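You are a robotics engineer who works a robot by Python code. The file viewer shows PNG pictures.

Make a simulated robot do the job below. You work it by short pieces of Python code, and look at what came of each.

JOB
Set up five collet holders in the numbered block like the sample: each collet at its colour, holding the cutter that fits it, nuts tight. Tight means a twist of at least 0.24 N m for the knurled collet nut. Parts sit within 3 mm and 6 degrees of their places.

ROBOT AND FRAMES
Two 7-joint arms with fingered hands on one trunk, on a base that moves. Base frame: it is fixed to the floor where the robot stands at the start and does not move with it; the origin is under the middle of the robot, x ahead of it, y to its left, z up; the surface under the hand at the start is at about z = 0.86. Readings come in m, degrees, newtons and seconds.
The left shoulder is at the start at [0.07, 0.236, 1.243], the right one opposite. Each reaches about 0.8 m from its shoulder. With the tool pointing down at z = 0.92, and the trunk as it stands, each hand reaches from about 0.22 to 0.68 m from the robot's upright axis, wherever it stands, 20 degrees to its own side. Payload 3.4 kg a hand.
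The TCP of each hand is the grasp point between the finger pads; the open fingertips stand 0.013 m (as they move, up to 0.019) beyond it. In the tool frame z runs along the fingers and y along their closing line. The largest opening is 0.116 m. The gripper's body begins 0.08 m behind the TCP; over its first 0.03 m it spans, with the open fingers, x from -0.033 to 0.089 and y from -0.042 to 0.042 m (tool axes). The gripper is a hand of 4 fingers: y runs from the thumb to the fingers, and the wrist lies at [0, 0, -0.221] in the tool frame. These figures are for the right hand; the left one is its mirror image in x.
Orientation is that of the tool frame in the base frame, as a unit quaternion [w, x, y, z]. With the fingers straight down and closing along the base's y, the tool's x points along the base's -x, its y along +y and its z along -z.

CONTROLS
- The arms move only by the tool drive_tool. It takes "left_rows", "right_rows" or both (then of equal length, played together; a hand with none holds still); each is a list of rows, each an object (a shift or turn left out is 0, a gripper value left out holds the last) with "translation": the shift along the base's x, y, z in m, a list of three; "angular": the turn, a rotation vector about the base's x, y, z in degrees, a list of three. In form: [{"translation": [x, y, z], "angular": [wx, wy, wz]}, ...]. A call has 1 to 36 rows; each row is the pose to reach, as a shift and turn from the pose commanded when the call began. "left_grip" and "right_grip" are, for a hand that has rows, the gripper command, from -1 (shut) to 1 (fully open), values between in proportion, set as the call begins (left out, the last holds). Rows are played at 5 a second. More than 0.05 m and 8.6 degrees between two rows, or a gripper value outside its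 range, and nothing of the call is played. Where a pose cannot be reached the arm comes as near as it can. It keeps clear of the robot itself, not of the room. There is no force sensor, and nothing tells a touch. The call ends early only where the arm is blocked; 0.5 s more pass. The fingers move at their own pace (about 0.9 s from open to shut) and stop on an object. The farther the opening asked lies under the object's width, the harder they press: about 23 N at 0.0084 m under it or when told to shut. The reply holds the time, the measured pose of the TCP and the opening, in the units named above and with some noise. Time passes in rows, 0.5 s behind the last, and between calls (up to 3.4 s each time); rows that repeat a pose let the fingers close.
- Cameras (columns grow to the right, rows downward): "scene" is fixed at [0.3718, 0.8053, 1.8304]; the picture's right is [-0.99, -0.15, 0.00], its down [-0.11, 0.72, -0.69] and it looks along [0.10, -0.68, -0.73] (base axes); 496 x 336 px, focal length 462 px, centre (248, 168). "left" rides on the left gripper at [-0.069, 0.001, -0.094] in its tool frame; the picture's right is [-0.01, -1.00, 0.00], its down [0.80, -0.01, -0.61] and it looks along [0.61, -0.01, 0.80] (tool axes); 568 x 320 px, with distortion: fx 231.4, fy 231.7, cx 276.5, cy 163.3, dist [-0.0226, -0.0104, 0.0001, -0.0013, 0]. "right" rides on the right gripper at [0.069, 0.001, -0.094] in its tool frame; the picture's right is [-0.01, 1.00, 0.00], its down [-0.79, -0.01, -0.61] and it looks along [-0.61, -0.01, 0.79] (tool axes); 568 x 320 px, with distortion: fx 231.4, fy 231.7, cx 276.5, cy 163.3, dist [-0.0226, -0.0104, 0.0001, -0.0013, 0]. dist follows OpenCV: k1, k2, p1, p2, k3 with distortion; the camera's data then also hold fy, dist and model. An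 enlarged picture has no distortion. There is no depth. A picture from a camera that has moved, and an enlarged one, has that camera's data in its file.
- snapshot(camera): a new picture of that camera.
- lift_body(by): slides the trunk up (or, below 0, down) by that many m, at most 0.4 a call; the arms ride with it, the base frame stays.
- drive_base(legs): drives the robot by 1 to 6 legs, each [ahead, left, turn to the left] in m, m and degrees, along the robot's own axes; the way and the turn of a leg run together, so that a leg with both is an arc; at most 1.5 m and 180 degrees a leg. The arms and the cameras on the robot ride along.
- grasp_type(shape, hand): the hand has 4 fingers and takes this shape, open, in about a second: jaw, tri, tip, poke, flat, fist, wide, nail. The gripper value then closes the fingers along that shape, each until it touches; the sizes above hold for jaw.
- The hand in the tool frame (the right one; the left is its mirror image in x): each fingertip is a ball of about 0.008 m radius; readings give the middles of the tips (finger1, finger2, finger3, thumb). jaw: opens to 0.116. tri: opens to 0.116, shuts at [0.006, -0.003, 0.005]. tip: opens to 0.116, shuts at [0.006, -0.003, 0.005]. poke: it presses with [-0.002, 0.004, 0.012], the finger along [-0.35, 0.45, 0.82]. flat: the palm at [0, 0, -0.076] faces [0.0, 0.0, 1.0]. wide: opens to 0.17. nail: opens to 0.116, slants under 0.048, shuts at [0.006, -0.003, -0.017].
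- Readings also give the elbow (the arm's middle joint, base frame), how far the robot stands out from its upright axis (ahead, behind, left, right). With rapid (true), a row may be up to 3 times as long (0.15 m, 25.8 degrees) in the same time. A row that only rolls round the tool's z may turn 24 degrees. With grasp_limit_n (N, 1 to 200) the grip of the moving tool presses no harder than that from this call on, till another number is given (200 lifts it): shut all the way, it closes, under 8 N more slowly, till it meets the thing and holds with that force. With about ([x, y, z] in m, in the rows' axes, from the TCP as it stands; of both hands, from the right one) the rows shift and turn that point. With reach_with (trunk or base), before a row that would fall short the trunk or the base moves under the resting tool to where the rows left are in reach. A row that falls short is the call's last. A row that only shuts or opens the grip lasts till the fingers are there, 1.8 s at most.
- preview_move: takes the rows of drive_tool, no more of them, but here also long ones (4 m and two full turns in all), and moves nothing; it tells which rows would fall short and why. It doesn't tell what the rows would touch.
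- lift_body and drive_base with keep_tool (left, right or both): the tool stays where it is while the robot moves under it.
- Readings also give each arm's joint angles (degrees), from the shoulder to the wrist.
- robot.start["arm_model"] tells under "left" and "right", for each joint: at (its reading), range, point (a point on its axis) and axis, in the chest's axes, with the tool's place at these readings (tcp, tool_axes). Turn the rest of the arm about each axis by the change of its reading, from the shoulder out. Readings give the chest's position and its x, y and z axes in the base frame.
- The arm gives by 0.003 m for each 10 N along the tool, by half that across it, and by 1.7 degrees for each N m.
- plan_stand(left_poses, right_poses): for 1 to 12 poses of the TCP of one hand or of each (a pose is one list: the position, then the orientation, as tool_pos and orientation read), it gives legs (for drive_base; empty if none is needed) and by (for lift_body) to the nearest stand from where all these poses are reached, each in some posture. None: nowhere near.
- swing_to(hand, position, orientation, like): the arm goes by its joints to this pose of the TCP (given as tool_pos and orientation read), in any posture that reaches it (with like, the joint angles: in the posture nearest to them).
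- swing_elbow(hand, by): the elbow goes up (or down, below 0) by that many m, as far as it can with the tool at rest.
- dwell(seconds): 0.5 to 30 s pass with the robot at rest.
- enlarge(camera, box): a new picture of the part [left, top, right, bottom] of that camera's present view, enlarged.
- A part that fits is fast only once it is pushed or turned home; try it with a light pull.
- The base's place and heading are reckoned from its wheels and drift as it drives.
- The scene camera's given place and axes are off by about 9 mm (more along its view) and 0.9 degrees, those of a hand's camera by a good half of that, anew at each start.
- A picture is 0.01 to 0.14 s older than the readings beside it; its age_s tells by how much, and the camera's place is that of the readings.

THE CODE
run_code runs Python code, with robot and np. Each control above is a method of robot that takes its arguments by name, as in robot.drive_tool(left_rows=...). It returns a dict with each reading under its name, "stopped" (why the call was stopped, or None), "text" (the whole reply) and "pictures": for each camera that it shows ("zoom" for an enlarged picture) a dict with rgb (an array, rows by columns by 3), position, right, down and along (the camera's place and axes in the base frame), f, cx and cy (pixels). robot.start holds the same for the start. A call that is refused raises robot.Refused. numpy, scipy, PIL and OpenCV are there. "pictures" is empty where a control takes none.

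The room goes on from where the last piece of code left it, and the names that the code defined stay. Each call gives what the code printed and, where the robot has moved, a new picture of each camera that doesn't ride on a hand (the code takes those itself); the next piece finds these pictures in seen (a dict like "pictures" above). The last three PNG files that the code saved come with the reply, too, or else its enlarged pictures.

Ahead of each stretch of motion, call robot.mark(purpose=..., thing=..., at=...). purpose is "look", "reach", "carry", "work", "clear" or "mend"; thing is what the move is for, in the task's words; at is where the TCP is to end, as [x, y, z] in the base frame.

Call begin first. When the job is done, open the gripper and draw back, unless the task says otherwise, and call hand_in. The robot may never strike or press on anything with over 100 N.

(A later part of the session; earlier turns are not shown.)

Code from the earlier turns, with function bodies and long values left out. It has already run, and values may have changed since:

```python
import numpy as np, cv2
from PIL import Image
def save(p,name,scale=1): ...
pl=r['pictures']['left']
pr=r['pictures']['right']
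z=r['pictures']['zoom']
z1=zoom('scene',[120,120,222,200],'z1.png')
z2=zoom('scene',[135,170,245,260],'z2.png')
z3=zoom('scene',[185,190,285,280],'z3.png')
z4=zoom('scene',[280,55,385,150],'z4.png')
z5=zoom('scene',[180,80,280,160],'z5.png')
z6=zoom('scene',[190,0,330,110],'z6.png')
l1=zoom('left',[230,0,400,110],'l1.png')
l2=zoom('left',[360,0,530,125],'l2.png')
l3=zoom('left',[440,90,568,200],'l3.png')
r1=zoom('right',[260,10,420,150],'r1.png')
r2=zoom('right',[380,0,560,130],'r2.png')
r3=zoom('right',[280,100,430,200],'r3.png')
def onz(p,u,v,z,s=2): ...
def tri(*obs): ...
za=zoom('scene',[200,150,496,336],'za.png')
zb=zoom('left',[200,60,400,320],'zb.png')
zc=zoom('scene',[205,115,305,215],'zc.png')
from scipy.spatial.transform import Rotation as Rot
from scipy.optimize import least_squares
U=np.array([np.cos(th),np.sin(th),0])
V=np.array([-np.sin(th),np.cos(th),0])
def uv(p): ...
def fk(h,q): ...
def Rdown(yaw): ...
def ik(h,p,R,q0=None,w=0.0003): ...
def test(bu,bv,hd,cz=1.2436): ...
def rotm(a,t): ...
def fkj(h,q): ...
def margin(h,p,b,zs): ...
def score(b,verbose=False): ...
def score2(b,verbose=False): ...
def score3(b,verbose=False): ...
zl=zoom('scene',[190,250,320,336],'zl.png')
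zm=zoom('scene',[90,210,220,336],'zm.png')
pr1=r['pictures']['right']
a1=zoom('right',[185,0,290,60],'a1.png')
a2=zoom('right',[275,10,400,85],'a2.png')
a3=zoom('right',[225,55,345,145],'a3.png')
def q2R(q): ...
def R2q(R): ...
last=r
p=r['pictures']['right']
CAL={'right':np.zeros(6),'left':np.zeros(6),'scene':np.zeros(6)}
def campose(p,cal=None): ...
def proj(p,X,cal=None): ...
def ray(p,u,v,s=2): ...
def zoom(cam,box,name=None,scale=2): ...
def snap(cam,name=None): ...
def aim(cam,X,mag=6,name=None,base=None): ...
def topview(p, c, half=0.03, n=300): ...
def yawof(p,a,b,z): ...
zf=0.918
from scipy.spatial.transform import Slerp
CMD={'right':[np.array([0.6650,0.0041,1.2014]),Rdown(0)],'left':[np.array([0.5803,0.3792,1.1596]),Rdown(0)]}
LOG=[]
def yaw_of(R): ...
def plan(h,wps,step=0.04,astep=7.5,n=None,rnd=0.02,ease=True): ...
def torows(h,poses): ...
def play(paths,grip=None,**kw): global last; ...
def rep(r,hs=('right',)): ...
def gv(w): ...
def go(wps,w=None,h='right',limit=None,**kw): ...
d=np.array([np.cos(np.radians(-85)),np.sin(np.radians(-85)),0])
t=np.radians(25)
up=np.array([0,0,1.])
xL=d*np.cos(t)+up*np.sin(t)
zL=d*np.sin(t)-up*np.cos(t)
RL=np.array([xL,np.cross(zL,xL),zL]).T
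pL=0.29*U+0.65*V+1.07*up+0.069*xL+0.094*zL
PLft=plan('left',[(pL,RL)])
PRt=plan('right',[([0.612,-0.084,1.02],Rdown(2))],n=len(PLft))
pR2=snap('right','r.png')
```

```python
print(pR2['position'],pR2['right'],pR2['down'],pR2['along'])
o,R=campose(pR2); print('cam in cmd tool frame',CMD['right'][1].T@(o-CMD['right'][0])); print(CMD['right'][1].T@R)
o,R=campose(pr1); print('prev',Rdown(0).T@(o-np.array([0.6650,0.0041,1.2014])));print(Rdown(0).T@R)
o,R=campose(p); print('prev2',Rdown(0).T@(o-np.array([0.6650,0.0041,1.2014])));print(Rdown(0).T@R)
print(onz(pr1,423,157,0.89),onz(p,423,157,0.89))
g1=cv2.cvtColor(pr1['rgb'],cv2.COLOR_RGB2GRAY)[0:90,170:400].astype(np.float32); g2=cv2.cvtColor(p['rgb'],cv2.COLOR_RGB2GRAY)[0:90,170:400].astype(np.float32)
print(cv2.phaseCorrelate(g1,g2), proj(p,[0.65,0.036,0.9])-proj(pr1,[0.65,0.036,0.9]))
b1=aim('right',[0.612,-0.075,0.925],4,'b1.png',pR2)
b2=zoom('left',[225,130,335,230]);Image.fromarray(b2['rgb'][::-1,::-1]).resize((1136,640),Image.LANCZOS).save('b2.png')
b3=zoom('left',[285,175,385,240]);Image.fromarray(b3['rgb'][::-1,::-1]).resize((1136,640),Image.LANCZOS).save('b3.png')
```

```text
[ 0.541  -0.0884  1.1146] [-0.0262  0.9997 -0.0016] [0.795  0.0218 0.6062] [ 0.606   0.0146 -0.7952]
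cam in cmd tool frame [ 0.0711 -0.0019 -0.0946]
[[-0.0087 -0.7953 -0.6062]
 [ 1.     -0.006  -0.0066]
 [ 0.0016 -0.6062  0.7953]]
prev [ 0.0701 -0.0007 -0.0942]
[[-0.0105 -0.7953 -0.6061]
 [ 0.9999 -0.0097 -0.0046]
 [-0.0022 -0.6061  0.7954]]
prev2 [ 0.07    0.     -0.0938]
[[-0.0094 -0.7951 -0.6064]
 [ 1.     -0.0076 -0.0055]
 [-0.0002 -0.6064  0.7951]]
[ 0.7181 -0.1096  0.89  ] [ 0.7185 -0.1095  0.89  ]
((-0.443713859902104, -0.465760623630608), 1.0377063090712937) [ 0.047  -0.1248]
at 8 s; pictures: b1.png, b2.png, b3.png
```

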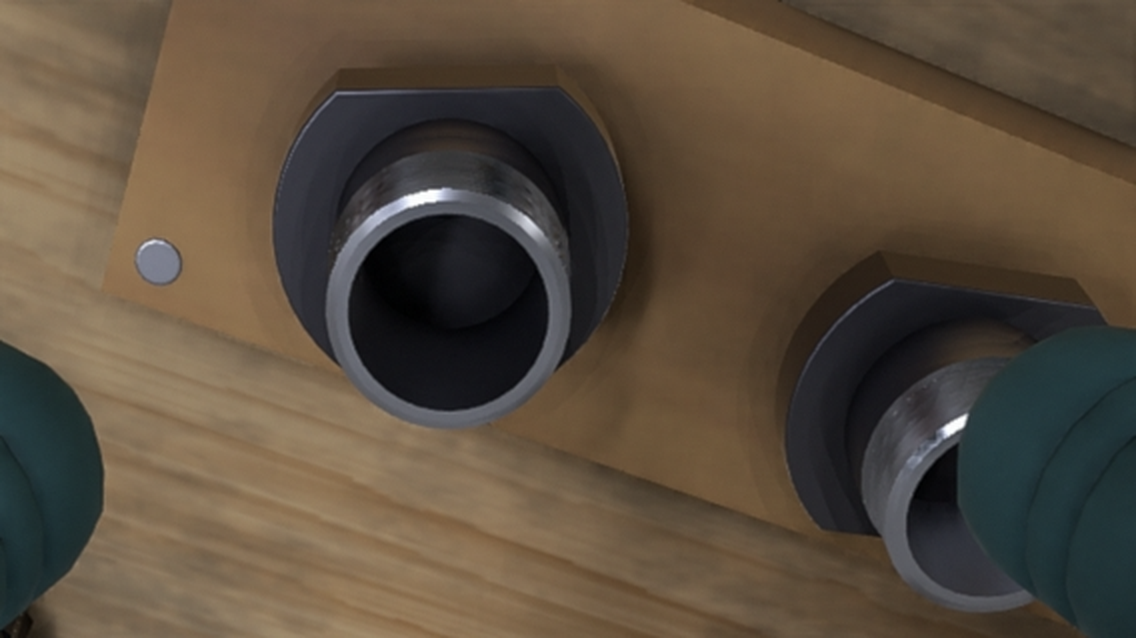

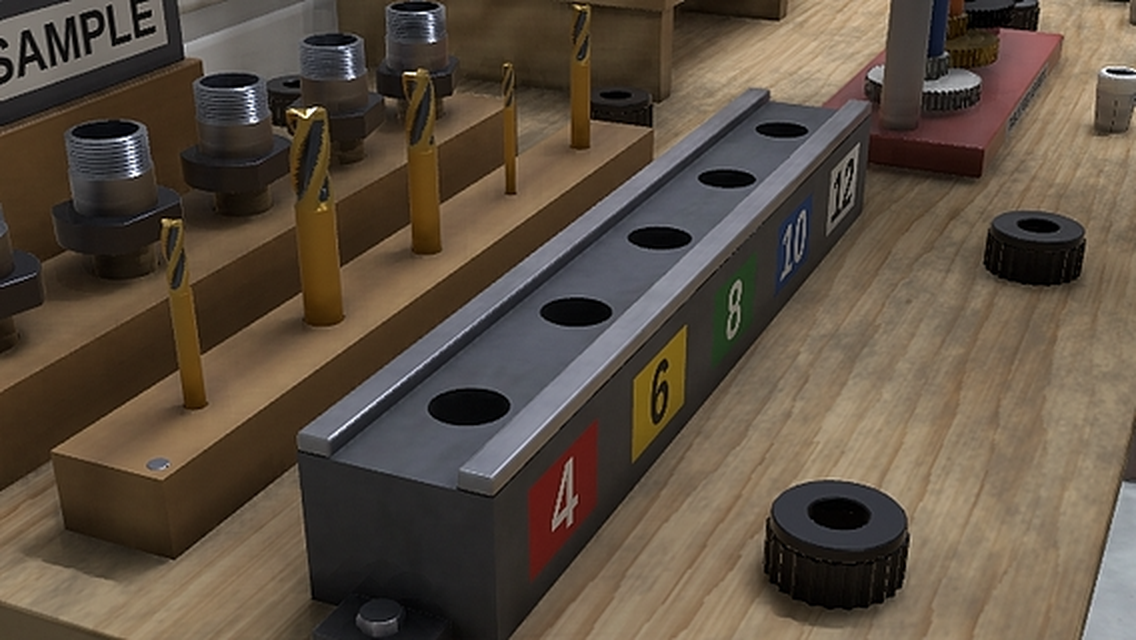

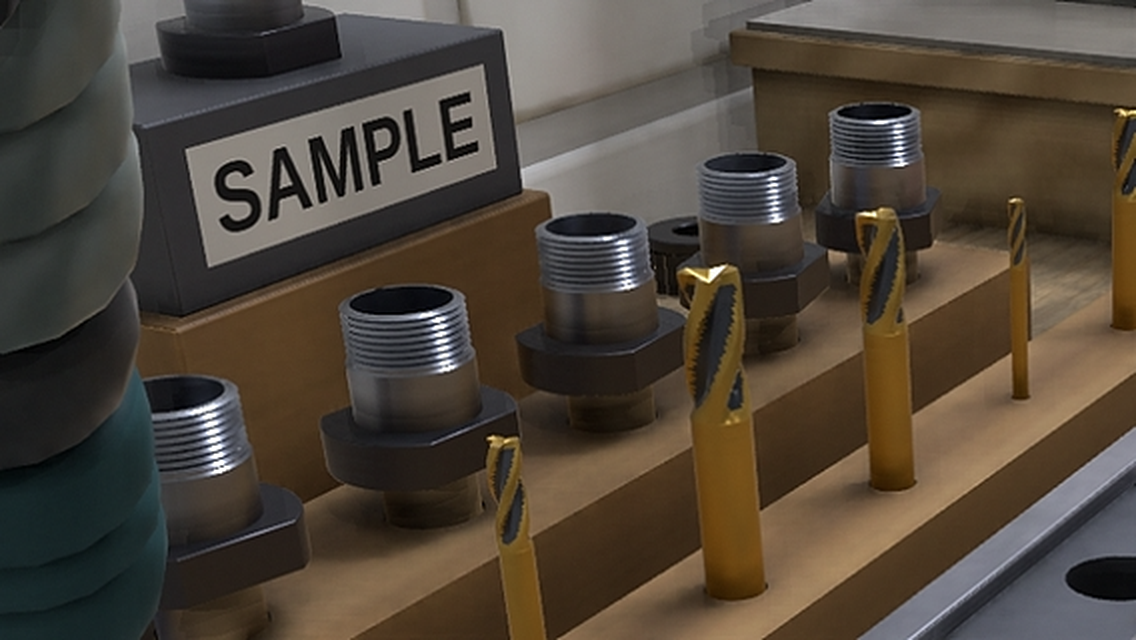

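```python
from scipy.ndimage import map_coordinates, gaussian_filter1d
def gray(p):
    if 'g' not in p: p['g']=p['rgb'].astype(np.float32).mean(2)
    return p['g']
def fitc(p,c,r,pol=1,win=(0.002,0.0008,0.0005),arc=(0,360),img=None,fixr=False,n=90):
    """horizontal circle at height c[2]; pol=+1: dark inside"""
    c=np.array(c,float); g=gray(p) if img is None else img; H,W=g.shape
    a=np.radians(np.linspace(arc[0],arc[1],n,endpoint=False)); e=np.stack([np.cos(a),np.sin(a),0*a],1)
    for w in win:
        s=np.linspace(-w,w,41); X=c+e[:,None]*(r+s)[None,:,None]; m=proj(p,X)
        ok=(m[...,0].min(1)>1)&(m[...,0].max(1)<W-2)&(m[...,1].min(1)>1)&(m[...,1].max(1)<H-2)
        pr_=map_coordinates(g,[m[...,1],m[...,0]],order=3,mode='nearest')
        d=gaussian_filter1d(pr_,1.5,axis=1,order=1,mode='nearest'); d=d*pol if pol else abs(d)
        k=d[:,1:-1].argmax(1)+1; i=np.arange(n); y0,y1,y2=d[i,k-1],d[i,k],d[i,k+1]
        off=np.clip(0.5*(y0-y2)/np.minimum(y0-2*y1+y2,-1e-9),-1,1); rr=r+s[k]+off*(s[1]-s[0])
        ok&=(y1>0.25*np.median(y1[ok]))&(k>1)&(k<39)
        P=(c+e*rr[:,None])[ok]
        f=lambda x:np.linalg.norm(P[:,:2]-x[:2],axis=1)-(r if fixr else x[2])
        sol=least_squares(f,[c[0],c[1],r],loss='cauchy',f_scale=w/6,x_scale=1e-3); c[:2]=sol.x[:2]
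        if not fixr: r=sol.x[2]
    return c,r,float(np.median(abs(sol.fun))*1000),int(ok.sum())
def circ(c,r,n=60):
    a=np.linspace(0,2*np.pi,n); return np.array(c)+r*np.stack([np.cos(a),np.sin(a),0*a],1)
def draw(p,curves,name,s=2,flip=False):
    im=cv2.resize(p['rgb'],None,fx=s,fy=s,interpolation=cv2.INTER_CUBIC).copy()
    for X in curves:
        m=((proj(p,X)+0.5)*s-0.5); 
        if m.ndim==1: cv2.drawMarker(im,tuple(int(round(x)) for x in m),(255,0,0),cv2.MARKER_CROSS,10,1)
        else: cv2.polylines(im,[np.round(m*16).astype(np.int32)],False,(0,255,0),1,cv2.LINE_AA,4)
    if flip: im=im[::-1,::-1]
    Image.fromarray(im).save(name)
OBS=[]  # (name, pic, pixel, weight px, radius/depth info)
def obs_c(name,p,u,v,z,r,flip=False,view=None,**kw):
    H,W=p['rgb'].shape[:2]
    if flip: u,v=(1135-u)*W*2/1136,(639-v)*H*2/640
    c,rr,e,n=fitc(p,onz(p,u,v,z),r,**kw); o,_=campose(p)
    OBS.append(dict(n=name,p=p,m=proj(p,c),k=rr/(o[2]-z),view=view)); print(name,view,c,round(rr*2000,2),round(e,3),n); return c,rr
def obs_p(name,p,u,v,flip=False,view=None):
    H,W=p['rgb'].shape[:2]
    if flip: u,v=(1135-u)*W*2/1136,(639-v)*H*2/640
    OBS.append(dict(n=name,p=p,m=np.array([(u+.5)/2-.5,(v+.5)/2-.5]),k=None,view=view))
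zh=0.93
for n,a in dict(H5=(a1,270,62),H4=(a1,761,237),H3=(a2,253,247),H2=(a2,591,373),H1=(a2,904,490)).items(): obs_c(n,*a,zh,0.0098,view='R1')
obs_c('H5',b1,448,312,zh,0.0098,view='R2')
cs=[obs_c(n,b3,*a,zh,0.0098,flip=True,view='L2') for n,a in dict(H2=(404,298),H3=(593,224),H4=(747,161),H5=(875,110)).items()]
draw(b3,[circ(*c) for c in cs],'d1.png',flip=True)
cs=[obs_c(n,b2,*a,0.902,0.0098,flip=True,view='L2') for n,a in dict(h1=(468,406),h2=(576,311),h3=(659,237),h4=(727,178),h5=(782,129)).items()]
draw(b2,[circ(*c) for c in cs],'d2.png',flip=True)
for n,a in dict(H5=(z1,829,228),H4=(z1,727,352),H3=(z1,622,484),H2=(z2,363,183),H1=(z2,255,316)).items(): obs_c(n,*a,zh,0.0098,view='S')
s1=zoom('scene',[215,155,298,225],'s1.png')
for n,a in dict(h1=(z3,354,411),h2=(z3,450,266),h3=(z3,540,130)).items(): obs_c(n,*a,0.902,0.0098,view='S')
```

```text
H5 R1 [ 0.61   -0.0853  0.93  ] 20.55 0.02 61
H4 R1 [ 0.6305 -0.0242  0.93  ] 20.62 0.015 90
H3 R1 [0.651 0.037 0.93 ] 20.6 0.016 90
H2 R1 [0.6716 0.0985 0.93  ] 20.64 0.02 90
H1 R1 [0.6923 0.1601 0.93  ] 20.68 0.023 90
H5 R2 [ 0.6097 -0.0872  0.93  ] 20.81 0.013 90
H2 L2 [0.6856 0.0606 0.93  ] 21.8 0.097 89
H3 L2 [ 0.6644 -0.0064  0.93  ] 22.21 0.158 90
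H4 L2 [ 0.6433 -0.0739  0.93  ] 21.97 0.105 90
H5 L2 [ 0.6217 -0.1422  0.93  ] 21.84 0.065 88
h1 L2 [0.5416 0.195  0.902 ] 20.92 0.056 90
h2 L2 [0.5207 0.1319 0.902 ] 21.06 0.085 90
h3 L2 [0.4997 0.0682 0.902 ] 21.09 0.125 90
h4 L2 [0.4785 0.004  0.902 ] 21.14 0.185 90
h5 L2 [ 0.4572 -0.0607  0.902 ] 21.23 0.214 90
H5 S [ 0.6188 -0.1031  0.93  ] 20.53 0.069 90
H4 S [ 0.639  -0.0413  0.93  ] 20.63 0.076 90
H3 S [0.6591 0.0204 0.93  ] 20.58 0.063 90
H2 S [0.6792 0.0821 0.93  ] 20.56 0.068 90
H1 S [0.6993 0.1437 0.93  ] 20.55 0.062 90
h1 S [0.5432 0.1974 0.902 ] 20.52 0.053 90
h2 S [0.5231 0.1361 0.902 ] 20.56 0.067 90
h3 S [0.503  0.0747 0.902 ] 20.55 0.058 90
at 8 s; pictures: d1.png, d2.png, s1.png
```

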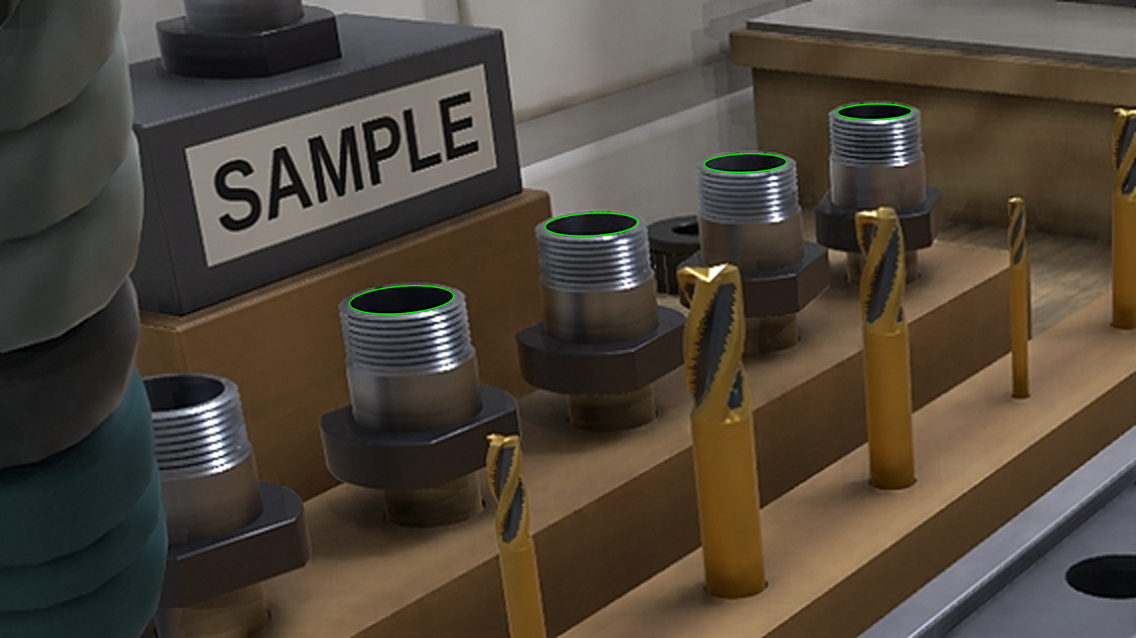

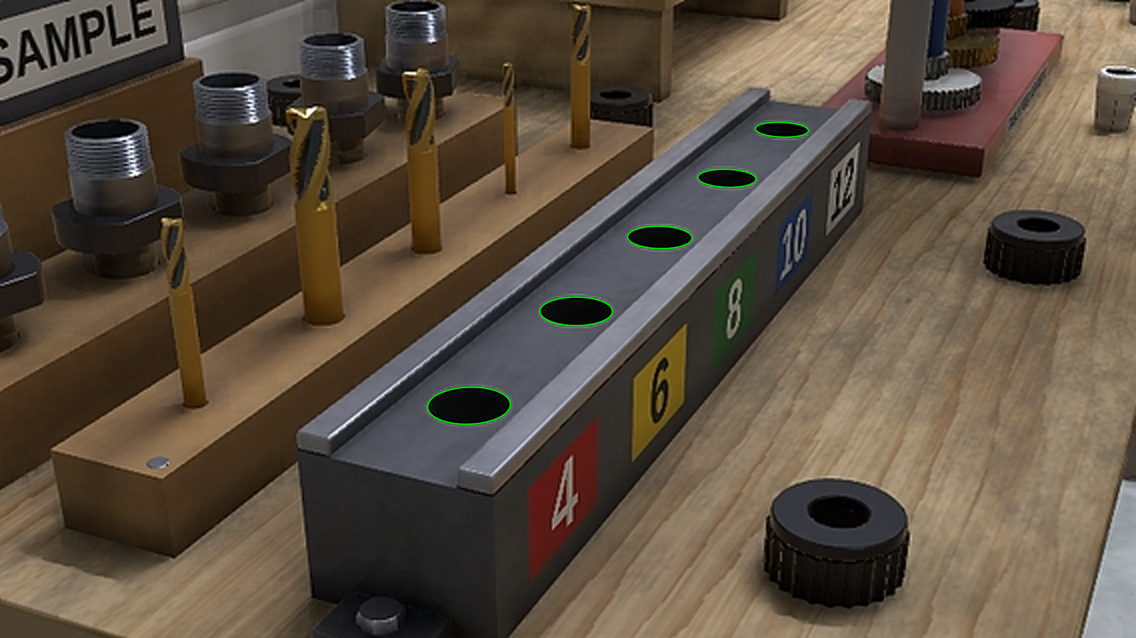

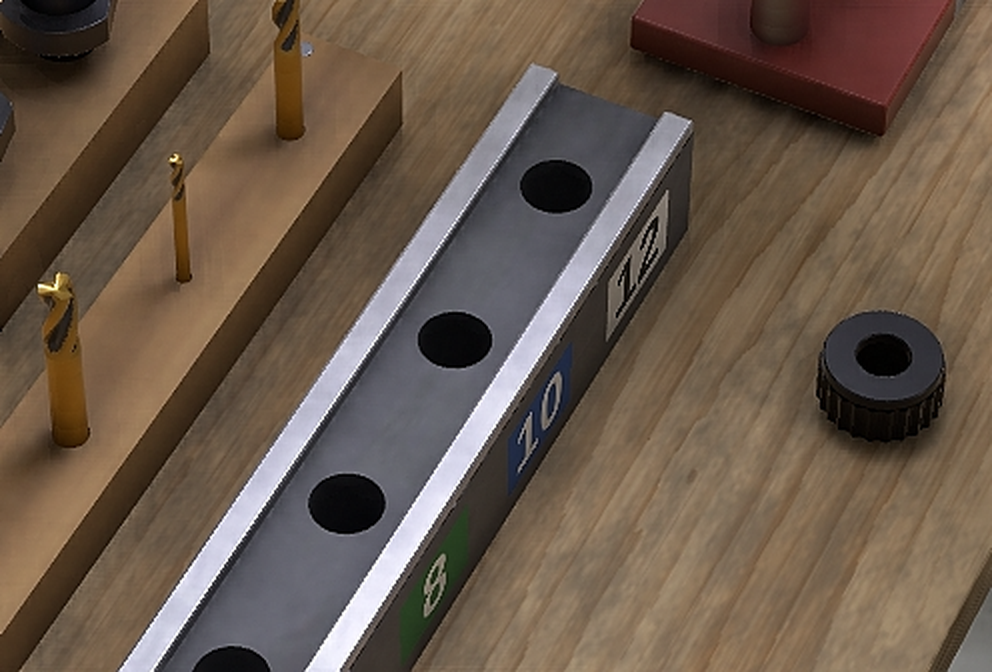

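```python
for n,a in dict(h4=(s1,454,339),h5=(s1,556,186)).items(): obs_c(n,*a,0.902,0.0102,view='S')
for pp in (r1,r2,r3,pr): pp['cam']='right'
for n,a in dict(h1=(r2,761,277),h2=(r2,629,215),h3=(r2,487,149),h4=(r2,335,78)).items(): obs_c(n,*a,0.905,0.0102,view='R0')
for n,a in dict(H5=(r1,558,396),H4=(r1,714,448)).items(): obs_c(n,*a,0.934,0.0102,view='R0')
for n,a in dict(h3=(l2,120,131),h4=(l2,309,216),h5=(l2,483,295)).items(): obs_c(n,*a,0.905,0.0102,view='L0')
zn=0.882
obs_c('nA',z3,643,490,zn,0.008,view='S'); obs_c('nA',b2,838,513,zn,0.008,flip=True,view='L2'); obs_p('nA',l1,282,312,view='L0')
obs_c('nB',s1,884,354,zn,0.008,view='S'); obs_p('nB',b2,1037,225,flip=True,view='L2'); obs_c('nB',l2,263,559,zn,0.008,view='L0')
obs_p('yel',a3,45,178,view='R1'); obs_p('yel',r3,303,264,view='R0'); obs_p('yel',z1,540,236,view='S')
c1=aim('right',[0.71,-0.112,0.885],6,'c1.png',pR2)
c2=zoom('right',[360,0,530,110],'c2.png')
c3=zoom('left',[262,235,357,320]);Image.fromarray(c3['rgb'][::-1,::-1]).resize((1136,640),Image.LANCZOS).save('c3.png')
```

```text
h4 S [0.4829 0.0133 0.902 ] 20.54 0.041 90
h5 S [ 0.4628 -0.0481  0.902 ] 20.62 0.052 90
h1 R0 [0.5353 0.2059 0.905 ] 20.21 0.056 90
h2 R0 [0.5151 0.1453 0.905 ] 20.17 0.039 90
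h3 R0 [0.4949 0.0848 0.905 ] 20.18 0.033 90
h4 R0 [0.4747 0.0245 0.905 ] 20.16 0.043 90
H5 R0 [ 0.6068 -0.0861  0.934 ] 21.35 0.26 90
H4 R0 [ 0.6282 -0.0253  0.934 ] 20.24 0.052 90
h3 L0 [0.4971 0.0823 0.905 ] 20.41 0.037 90
h4 L0 [0.4767 0.0219 0.905 ] 20.42 0.041 90
h5 L0 [ 0.4563 -0.0385  0.905 ] 20.4 0.039 90
nA S [0.449  0.1999 0.882 ] 15.95 0.06 90
nA L2 [0.4475 0.2046 0.882 ] 15.89 0.11 90
nB S [ 0.3652 -0.0166  0.882 ] 15.97 0.076 90
nB L0 [ 0.3603 -0.0101  0.882 ] 15.9 0.062 90
at 8 s; pictures: c1.png, c2.png, c3.png
```

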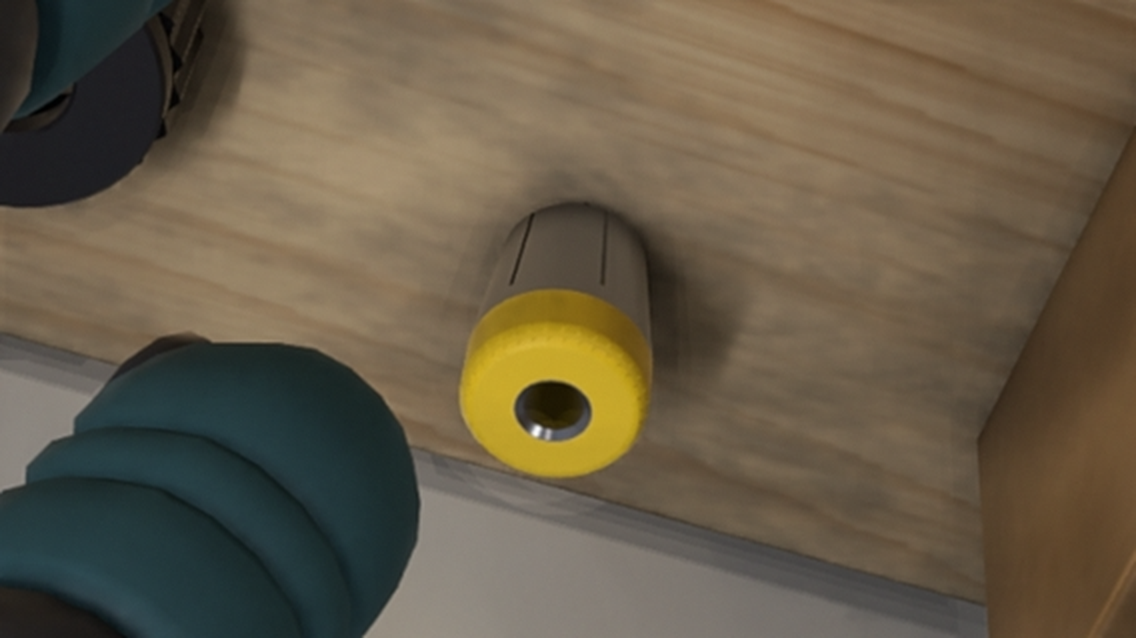

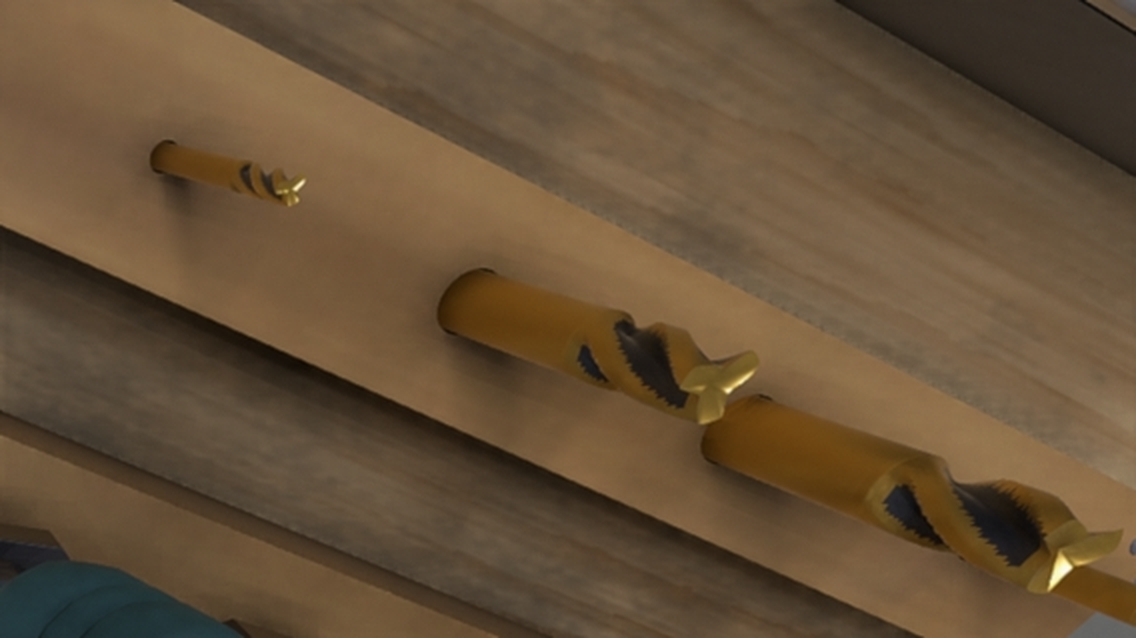

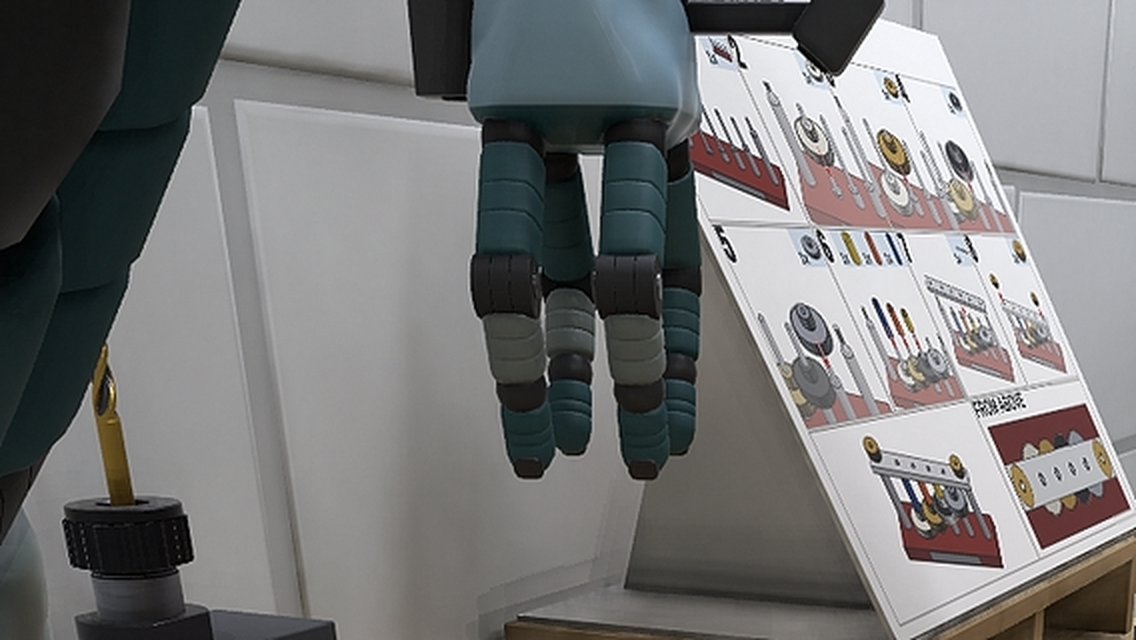

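```python
obs_p('yel',c1,553,410,view='R2')
obs_p('c4',c2,289,190,view='R2'); obs_p('c10',c2,716,381,view='R2'); obs_p('c12',c2,1066,551,view='R2')
obs_p('c4',b3,1017,200,True,'L2'); obs_p('c10',b3,876,212,True,'L2'); obs_p('c12',b3,711,272,True,'L2'); obs_p('c6',b3,503,440,True,'L2')
obs_p('c4',s1,177,158,view='S'); obs_p('c10',s1,56,286,view='S'); obs_p('c12',z3,215,86,view='S'); obs_p('c6',z3,115,249,view='S')
obs_p('c4',r2,212,360,view='R0'); obs_p('c10',r2,378,427,view='R0'); obs_p('c12',r2,530,485,view='R0'); obs_p('c6',r2,629,522,view='R0')
OBS=[o for o in OBS if not(o['n']=='H5' and o['view']=='R0')]
PT={}; VW={}
def grp(n): return n[0] if n[0] in 'Hhn' and len(n)==2 else None
def BA(verbose=True):
    names=sorted({o['n'] for o in OBS}); views=sorted({o['view'] for o in OBS})
    for n in names:
        if n not in PT:
            ob=[o for o in OBS if o['n']==n]
            PT[n]=tri(*[(o['p'],o['m'][0],o['m'][1],1) for o in ob])[0]
    nv=len(views); rg={'H':0.0102,'h':0.0102,'n':0.008}
    x0=np.r_[CAL['right'],CAL['left'],CAL['scene'],np.zeros(3),0.0102,0.0102,0.008,np.zeros(6*nv),np.concatenate([PT[n] for n in names])]
    raw=[campose(o['p'],np.zeros(6)) for o in OBS]
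    def f(x,det=False):
        cal=dict(right=x[0:6],left=x[6:12],scene=x[12:18]); st=x[18:21]; rad=dict(zip('Hhn',x[21:24])); vw=dict(zip(views,x[24:24+6*nv].reshape(-1,6))); P=dict(zip(names,x[24+6*nv:].reshape(-1,3)))
        res=[cal['right'][:3]/np.radians(.35),cal['right'][3:]/.003,cal['left'][:3]/np.radians(.35),cal['left'][3:]/.003,cal['scene'][:3]/np.radians(.7),cal['scene'][3:]/.008,st/[.004,.004,np.radians(.4)]]
        for v in views: res+= [vw[v][:3]/np.radians(.08 if v!='S' else 1e-3),vw[v][3:]/(.0005 if v!='S' else 1e-5)]
        Rs=rotm([0,0,1],st[2]); cc={k:Rot.from_rotvec(c[:3]).as_matrix() for k,c in cal.items()}; vv={k:Rot.from_rotvec(c[:3]).as_matrix() for k,c in vw.items()}
        D=[]
        for o,(oo,R) in zip(OBS,raw):
            cam=o['p']['cam']; v=o['view']; oo=oo+R@cal[cam][3:]+vw[v][3:]; R=vv[v]@R@cc[cam]
            if v in('S','R0','L0'): oo=Rs@oo+[st[0],st[1],0]; R=Rs@R
            Y=(P[o['n']]-oo)@R; p=o['p']; m=Y[:2]/Y[2]*p['f']+[p['cx'],p['cy']]
            e=(m-o['m'])/p['f']*Y[2]; sg=o.get('sg',0.00012 if o['k'] else 0.0004); res.append(e/sg); dr=0
            if o['k'] and grp(o['n']) and (oo[2]-P[o['n']][2])/Y[2]>0.6:
                dr=o['k']*(oo[2]-P[o['n']][2])-rad[grp(o['n'])]; res.append([dr/0.00004])
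            D.append((o['n'],v,(e*1000).round(2),round(dr*1000,3)))
        for g in 'Hhn':
            zs_=np.array([P[n][2] for n in names if grp(n)==g]); res.append((zs_-zs_.mean())/0.0001)
        hh=np.array([P['h%d'%i] for i in range(1,6)]); res.append((hh[2:]-2*hh[1:-1]+hh[:-2]).ravel()/0.00005)
        if det: return D,cal,st,rad,vw,P
        return np.concatenate(res)
    s=least_squares(f,x0,x_scale=1e-3,loss='soft_l1',f_scale=2,max_nfev=30)
    D,cal,st,rad,vw,P=f(s.x,True); PT.update(P); VW.update(vw)
    for k in cal: CAL[k]=cal[k]
    sd=np.sqrt(np.diag(np.linalg.inv(s.jac.T@s.jac)))
    for i,k in enumerate(cal): print(k,'deg',np.degrees(cal[k][:3]).round(2),'mm',(cal[k][3:]*1000).round(1),'sd',np.degrees(sd[6*i:6*i+3]).round(2),(sd[6*i+3:6*i+6]*1000).round(1))
    print('start off',st,'rad',rad,'cost',s.cost)
    for v in views: print(v,np.degrees(vw[v][:3]).round(2),(vw[v][3:]*1000).round(1))
    for i,n in enumerate(names): print(n,P[n],(sd[24+6*nv+3*i:][:3]*1000).round(1))
    if verbose: print([d for d in D if np.abs(d[2]).max()>0.25 or abs(d[3])>0.08])
    return st
st=BA()
```

```text
Traceback (most recent call last):
  File "code22", line 48, in <module>
    st=BA()
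  File "code22", line 38, in BA
    s=least_squares(f,x0,x_scale=1e-3,loss='soft_l1',f_scale=2,max_nfev=30)
  File "code22", line 26, in f
    cam=o['p']['cam']; v=o['view']; oo=oo+R@cal[cam][3:]+vw[v][3:]; R=vv[v]@R@cc[cam]
        ~~~~~~^^^^^^^
KeyError: 'cam'
at 8 s; pictures: none, as the robot has not moved
```

```python
for pp in (a1,a2,a3): pp['cam']='right'
st=BA()
```

```text
Traceback (most recent call last):
  File "code23", line 3, in <module>
    st=BA()
  File "code22", line 38, in BA
    s=least_squares(f,x0,x_scale=1e-3,loss='soft_l1',f_scale=2,max_nfev=30)
ValueError: could not broadcast input array from shape (222,) into shape (221,)
at 8 s; pictures: none, as the robot has not moved
```

```python
def BA(verbose=True):
    names=sorted({o['n'] for o in OBS}); views=sorted({o['view'] for o in OBS})
    for n in names:
        if n not in PT:
            ob=[o for o in OBS if o['n']==n]
            PT[n]=tri(*[(o['p'],o['m'][0],o['m'][1],1) for o in ob])[0]
    nv=len(views)
    x0=np.r_[CAL['right'],CAL['left'],CAL['scene'],np.zeros(3),0.0102,0.0102,0.008,np.zeros(6*nv),np.concatenate([PT[n] for n in names])]
    raw=[campose(o['p'],np.zeros(6)) for o in OBS]
    def f(x,det=False):
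        cal=dict(right=x[0:6],left=x[6:12],scene=x[12:18]); st=x[18:21]; rad=dict(zip('Hhn',x[21:24])); vw=dict(zip(views,x[24:24+6*nv].reshape(-1,6))); P=dict(zip(names,x[24+6*nv:].reshape(-1,3)))
        res=[cal['right'][:3]/np.radians(.35),cal['right'][3:]/.003,cal['left'][:3]/np.radians(.35),cal['left'][3:]/.003,cal['scene'][:3]/np.radians(.7),cal['scene'][3:]/.008,st/[.004,.004,np.radians(.4)]]
        for v in views: res+= [vw[v][:3]/np.radians(.08 if v!='S' else 1e-2),vw[v][3:]/(.0005 if v!='S' else 1e-4)]
        Rs=rotm([0,0,1],st[2]); cc={k:Rot.from_rotvec(c[:3]).as_matrix() for k,c in cal.items()}; vv={k:Rot.from_rotvec(c[:3]).as_matrix() for k,c in vw.items()}
        D=[]
        for o,(oo,R) in zip(OBS,raw):
            cam=o['p']['cam']; v=o['view']; oo=oo+R@cal[cam][3:]+vw[v][3:]; R=vv[v]@R@cc[cam]
            if v in('S','R0','L0'): oo=Rs@oo+[st[0],st[1],0]; R=Rs@R
            Y=(P[o['n']]-oo)@R; p=o['p']; m=Y[:2]/Y[2]*p['f']+[p['cx'],p['cy']]
            e=(m-o['m'])/p['f']*Y[2]; sg=o.get('sg',0.00012 if o['k'] else 0.0004); res.append(e/sg); dr=0
            if o['k'] and grp(o['n']) and not (v[0]=='L' and v!='L0'):
                dr=o['k']*(oo[2]-P[o['n']][2])-rad[grp(o['n'])]; res.append([dr/0.00004])
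            D.append((o['n'],v,(e*1000).round(2).tolist(),round(float(dr)*1000,3)))
        for g in 'Hhn':
            zs_=np.array([P[n][2] for n in names if grp(n)==g]); res.append((zs_-zs_.mean())/0.0001)
        hh=np.array([P['h%d'%i] for i in range(1,6)]); res.append((hh[2:]-2*hh[1:-1]+hh[:-2]).ravel()/0.00005)
        if det: return D,cal,st,rad,vw,P
        return np.concatenate(res)
    s=least_squares(f,x0,x_scale=1e-3,max_nfev=20)
    s=least_squares(f,s.x,x_scale=1e-3,loss='soft_l1',f_scale=2,max_nfev=10)
    D,cal,st,rad,vw,P=f(s.x,True); PT.update(P); VW.update(vw)
    for k in cal: CAL[k]=cal[k]
    sd=np.sqrt(np.diag(np.linalg.inv(s.jac.T@s.jac)))
    for i,k in enumerate(cal): print(k,'deg',np.degrees(cal[k][:3]).round(2),'mm',(cal[k][3:]*1000).round(1),'sd',np.degrees(sd[6*i:6*i+3]).round(2),(sd[6*i+3:6*i+6]*1000).round(1))
    print('start off',st,'rad',rad,'cost',s.cost)
    for v in views: print(v,np.degrees(vw[v][:3]).round(2),(vw[v][3:]*1000).round(1))
    for i,n in enumerate(names): print(n,P[n],(sd[24+6*nv+3*i:][:3]*1000).round(1))
    if verbose: print([d for d in D if np.abs(d[2]).max()>0.25 or abs(d[3])>0.08])
    return st
st=BA()
```

```text
right deg [ 0.09 -0.37 -0.01] mm [-5.3  5.2  0.6] sd [0.17 0.16 0.15] [1.7 1.8 2.1]
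left deg [0.51 0.12 0.1 ] mm [0.6 0.  0.4] sd [0.08 0.16 0.15] [1.1 1.8 1.5]
scene deg [-0.15  0.02  0.63] mm [ 2.9  1.4 -0. ] sd [0.07 0.14 0.18] [2.6 1.9 3.4]
start off [0.0008 0.0002 0.0004] rad {'H': np.float64(0.01022971629089494), 'h': np.float64(0.010258330234418082), 'n': np.float64(0.008026279991144646)} cost 26.03076826846037
L0 [ 0.01 -0.02 -0.01] [-0.  -0.  -0.3]
L2 [-0.   -0.01  0.02] [-0.   0.2  0.3]
R0 [-0.02  0.    0.01] [0.1 0.  0.3]
R1 [-0.09  0.02 -0.01] [-0.  -0.4 -0.3]
R2 [ 0.09 -0.02 -0.01] [0.  0.2 0. ]
S [ 0. -0. -0.] [-0.  0. -0.]
H1 [0.6956 0.1499 0.9348] [1.3 1.3 2.2]
H2 [0.675  0.0891 0.9348] [1.4 1.4 2.2]
H3 [0.6544 0.0283 0.9348] [1.4 1.5 2.2]
H4 [ 0.6339 -0.0324  0.9348] [1.6 1.6 2.2]
H5 [ 0.6133 -0.0932  0.9348] [1.7 1.7 2.2]
c10 [0.5821 0.0528 0.9457] [1.3 1.4 2.2]
c12 [0.6025 0.1142 0.9497] [1.2 1.3 2.2]
c4 [ 0.5615 -0.0085  0.9334] [1.4 1.5 2.2]
c6 [0.6232 0.1739 0.9369] [1.2 1.2 2.2]
h1 [0.5418 0.202  0.9021] [1.  1.1 2.3]
h2 [0.5213 0.1412 0.9022] [1.1 1.1 2.3]
h3 [0.5007 0.0805 0.9022] [1.2 1.3 2.3]
h4 [0.4801 0.0197 0.9022] [1.3 1.4 2.3]
h5 [ 0.4596 -0.041   0.9022] [1.4 1.6 2.3]
nA [0.4484 0.2022 0.8768] [1.  1.1 2.4]
nB [ 0.3628 -0.0131  0.8768] [1.4 1.6 2.4]
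yel [ 0.7242 -0.1205  0.8903] [1.9 1.9 2.4]
[('nB', 'L2', [-0.34, -0.05], 0.0), ('yel', 'R1', [-0.19, -0.3], 0.0), ('yel', 'S', [-0.47, 0.01], 0.0), ('c4', 'R2', [-0.5, -0.24], 0.0), ('c10', 'R2', [-0.21, 0.65], 0.0), ('c12', 'R2', [0.78, 0.18], 0.0), ('c10', 'L2', [-0.7, -0.14], 0.0), ('c12', 'L2', [0.47, -0.14], 0.0), ('c6', 'L2', [-0.04, -0.56], 0.0), ('c6', 'S', [0.06, -0.44], 0.0), ('c4', 'R0', [0.48, 0.22], 0.0), ('c10', 'R0', [0.31, 0.07], 0.0), ('c12', 'R0', [-0.95, -0.25], 0.0)]
at 8 s; pictures: none, as the robot has not moved
```

```python
def sph(p,c,r=0.008,n=40):
    o,_=campose(p); d=c-o; L=np.linalg.norm(d); d/=L; a=np.cross(d,[0.3,0.5,0.8]); a/=np.linalg.norm(a); b=np.cross(d,a)
    t=np.linspace(0,2*np.pi,n); rr=r*np.sqrt(1-r*r/L/L); return c-d*r*r/L+rr*(np.cos(t)[:,None]*a+np.sin(t)[:,None]*b)
NOMR=np.array([[-0.0095,-0.7952,-0.6062],[1,-0.0078,-0.0056],[-0.0003,-0.6062,0.7953]]); u_,_,vt=np.linalg.svd(NOMR); NOMR=u_@vt; NOMP=np.array([0.0694,0.001,-0.094])
def toolpose(p):
    o,R=campose(p,np.zeros(6)); Rt=R@NOMR.T; return o-Rt@NOMP,Rt
tp,tR=toolpose(pR2); print(tp,CMD['right'][0])
tips=np.array(last['right_fingertips'])@tR.T+tp
e1=zoom('right',[190,80,390,200]); draw(e1,[sph(e1,t) for t in tips],'d1.png')
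draw(c3,[sph(c3,t) for t in tips],'d2.png',flip=True)
e2=aim('scene',tp,6); draw(e2,[sph(e2,t) for t in tips],'d3.png')
```

```text
[ 0.6104 -0.0871  1.0206] [ 0.612 -0.084  1.02 ]
at 8 s; pictures: d1.png, d2.png, d3.png
```

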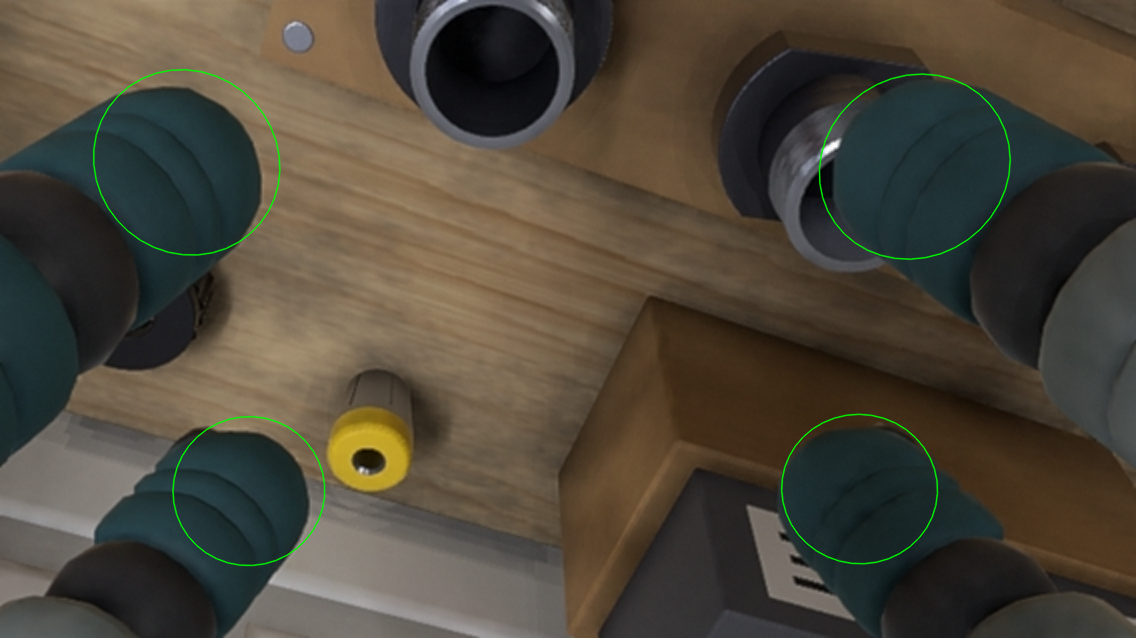

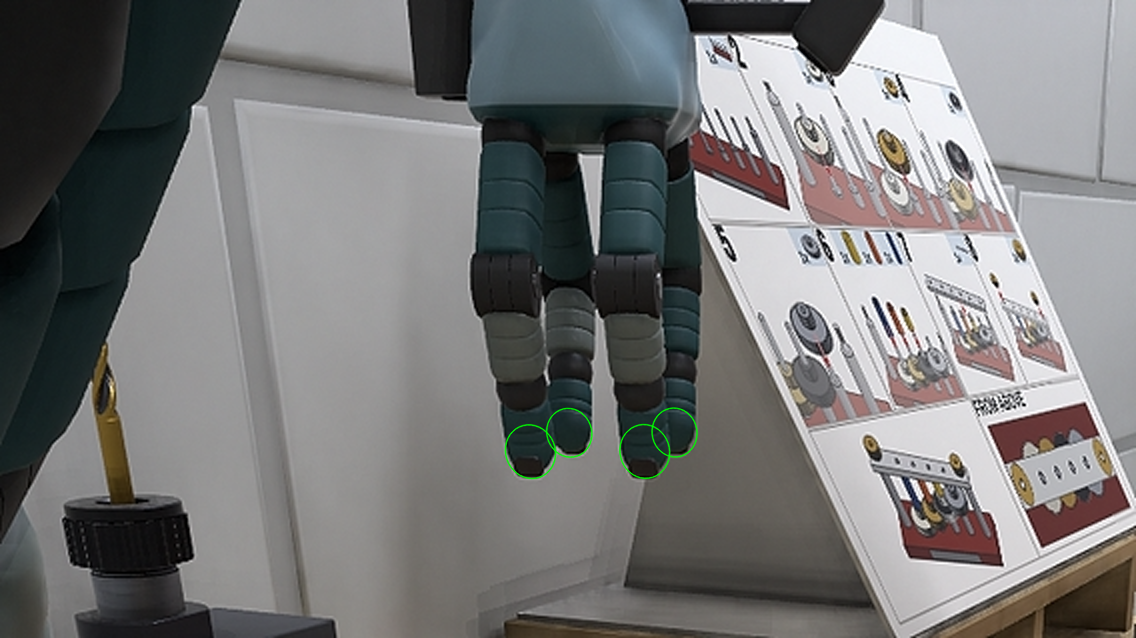

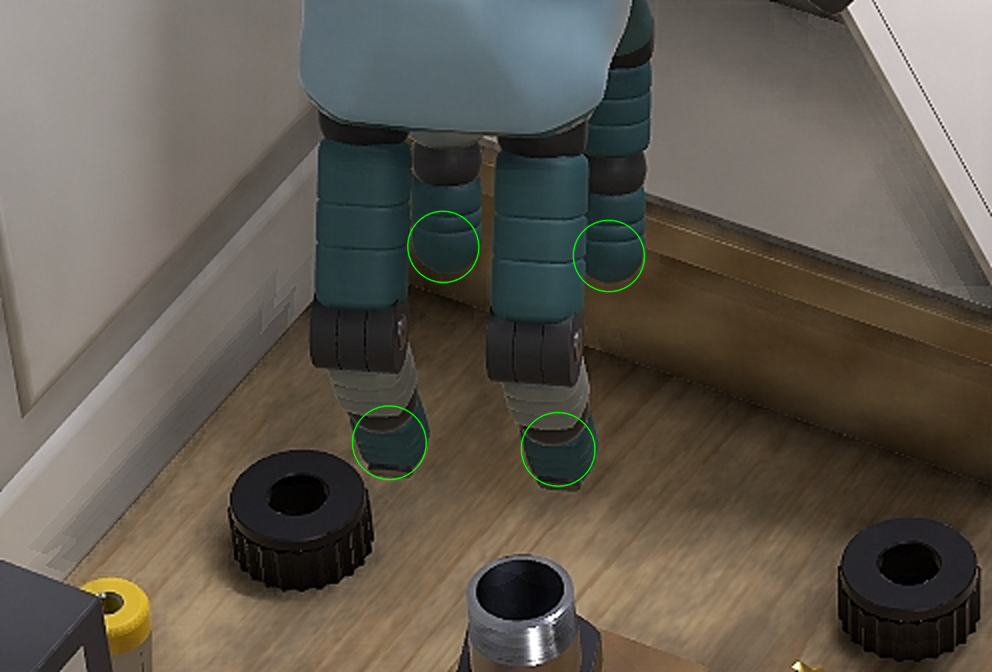

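```python
OFF=np.array([-0.0016,-0.003,0.0006])   # seen place minus commanded place
PIN=np.array([0.019,0,0.005])
def tcp_for(pt,R,g=None): return np.array(pt)-R@(PIN if g is None else g)-OFF
Rg=Rdown(2); pg=tcp_for(PT['H5']+[0,0,-0.009],Rg); print(pg)
robot.mark(purpose='reach',thing='collet holder',at=pg.tolist())
r=go([(pg+[0,0,0.035],Rg),(pg,Rg)],w=0.040,step=0.025)
pR=snap('right'); tp,tR=toolpose(pR); print(tp-CMD['right'][0])
tips=np.array(last['right_fingertips'])@tR.T+tp
e1=aim('right',PT['H5'],3.5,base=pR); draw(e1,[sph(e1,t) for t in tips]+[circ(PT['H5'],0.01023)],'d1.png')
e3=aim('left',PT['H5'],6); draw(e3,[sph(e3,t) for t in tips]+[circ(PT['H5'],0.01023)],'d2.png',flip=True)
c,rr,e,n=fitc(e1,PT['H5'],0.01023); print(c,rr,e,n,'in tool',tR.T@(c-tp))
```

```text
[ 0.6338 -0.0895  0.9302]
t=9.3 right pos [ 0.6322 -0.0918  0.9304] err mm [-1.6 -2.3  0.2] deg [-0.    0.11 -0.05] w 0.0399 q [83.8, 54.4, -97.7, 91.5, -94.1, 77.3, 125.8] chest z 1.2451
   tips [[0.0188, 0.0281, 0.005], [-0.0194, 0.0277, 0.0054], [-0.019, -0.0286, 0.0048], [0.019, -0.0273, 0.0048]]
[-0.0031 -0.0019 -0.0008]
[ 0.6124 -0.0921  0.9348] 0.010387283614220172 0.012335887181869239 90 in tool [ 0.0183  0.     -0.0054]
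at 9 s; pictures: scene, d1.png, d2.png
```

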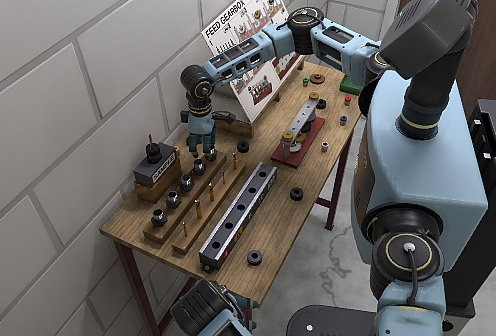

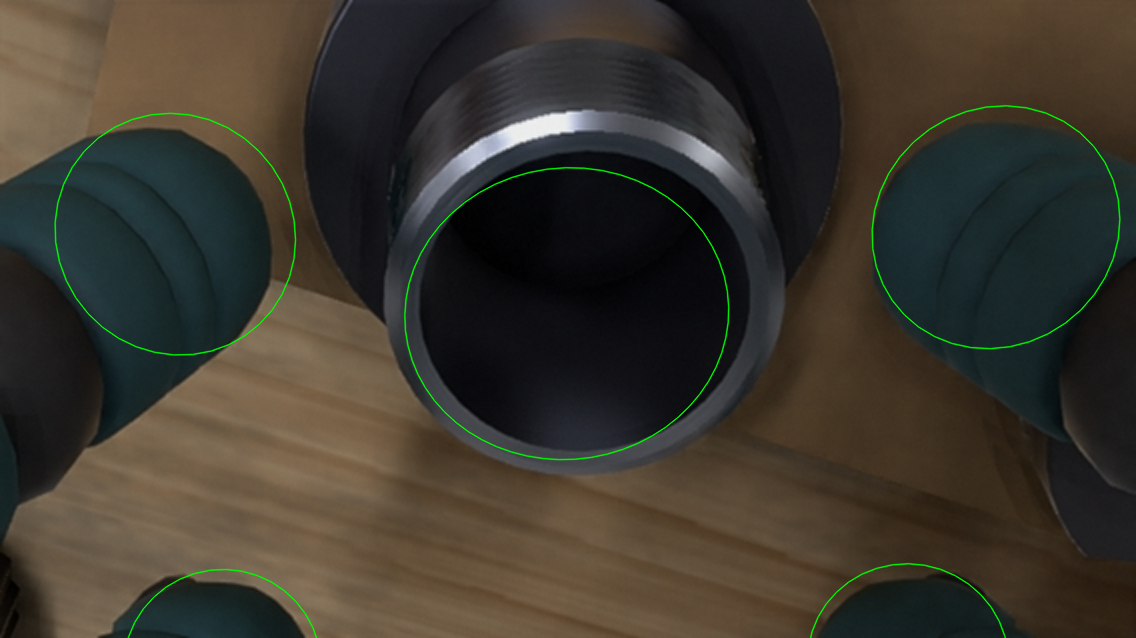

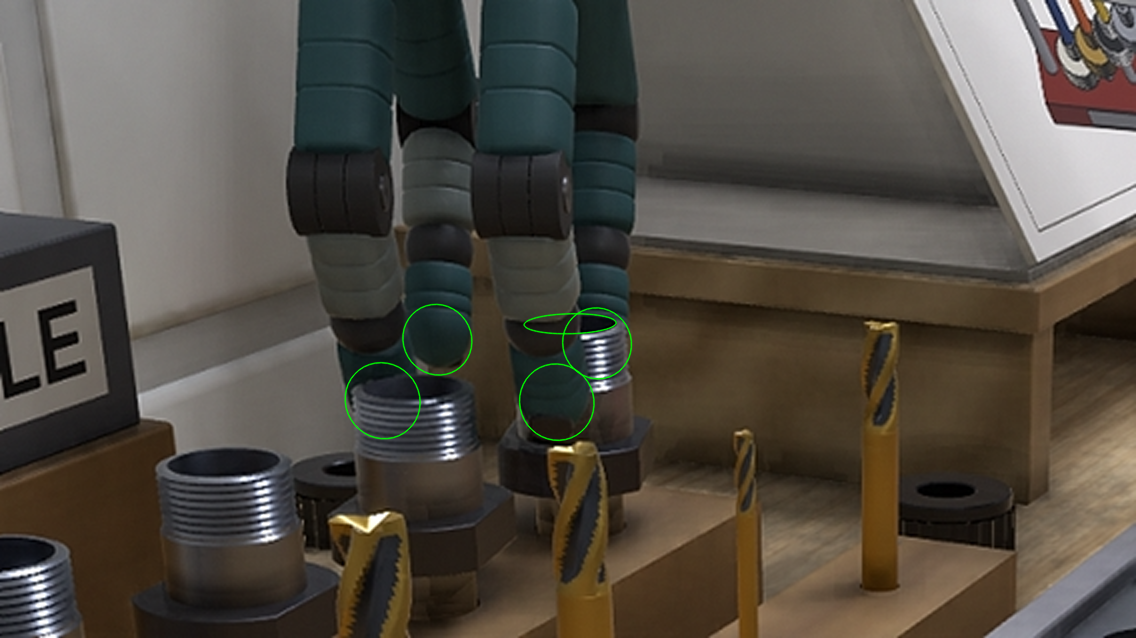

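```python
def hold(n=1,w=None,limit=None,h='right'):
    ex={} if limit is None else {'grasp_limit_n':limit}
    return play({h:[(CMD[h][0].copy(),CMD[h][1].copy())]*n},None if w is None else {h:gv(w)},**ex)
r=hold(1,w=0)
pR=snap('right','r.png'); tp,tR=toolpose(pR); print(tp-CMD['right'][0])
tips=np.array(last['right_fingertips'])@tR.T+tp
e1=aim('right',PT['H5'],3,base=pR); draw(e1,[sph(e1,t) for t in tips],'d1.png')
c,rr,e,n=fitc(e1,PT['H5'],0.01023); print(c,rr,e,n,'in tool',tR.T@(c-tp))
e3=aim('left',PT['H5'],6); draw(e3,[],'d2.png',flip=True)
```

```text
t=10.8 right pos [ 0.6321 -0.0919  0.9305] err mm [-1.7 -2.4  0.3] deg [-0.11 -0.   -0.05] w 0.016 q [83.8, 54.4, -97.7, 91.6, -94.1, 77.3, 125.8] chest z 1.2451
   tips [[0.019, 0.0211, 0.0052], [-0.0193, 0.0101, 0.005], [-0.0175, -0.0098, 0.0045], [0.0188, -0.0196, 0.0054]]
[-0.0032 -0.002  -0.0007]
[ 0.6124 -0.0918  0.9348] 0.010382463076512327 0.015395109595589193 90 in tool [ 0.0183  0.0004 -0.0053]
at 11 s; pictures: scene, r.png, d1.png, d2.png
```

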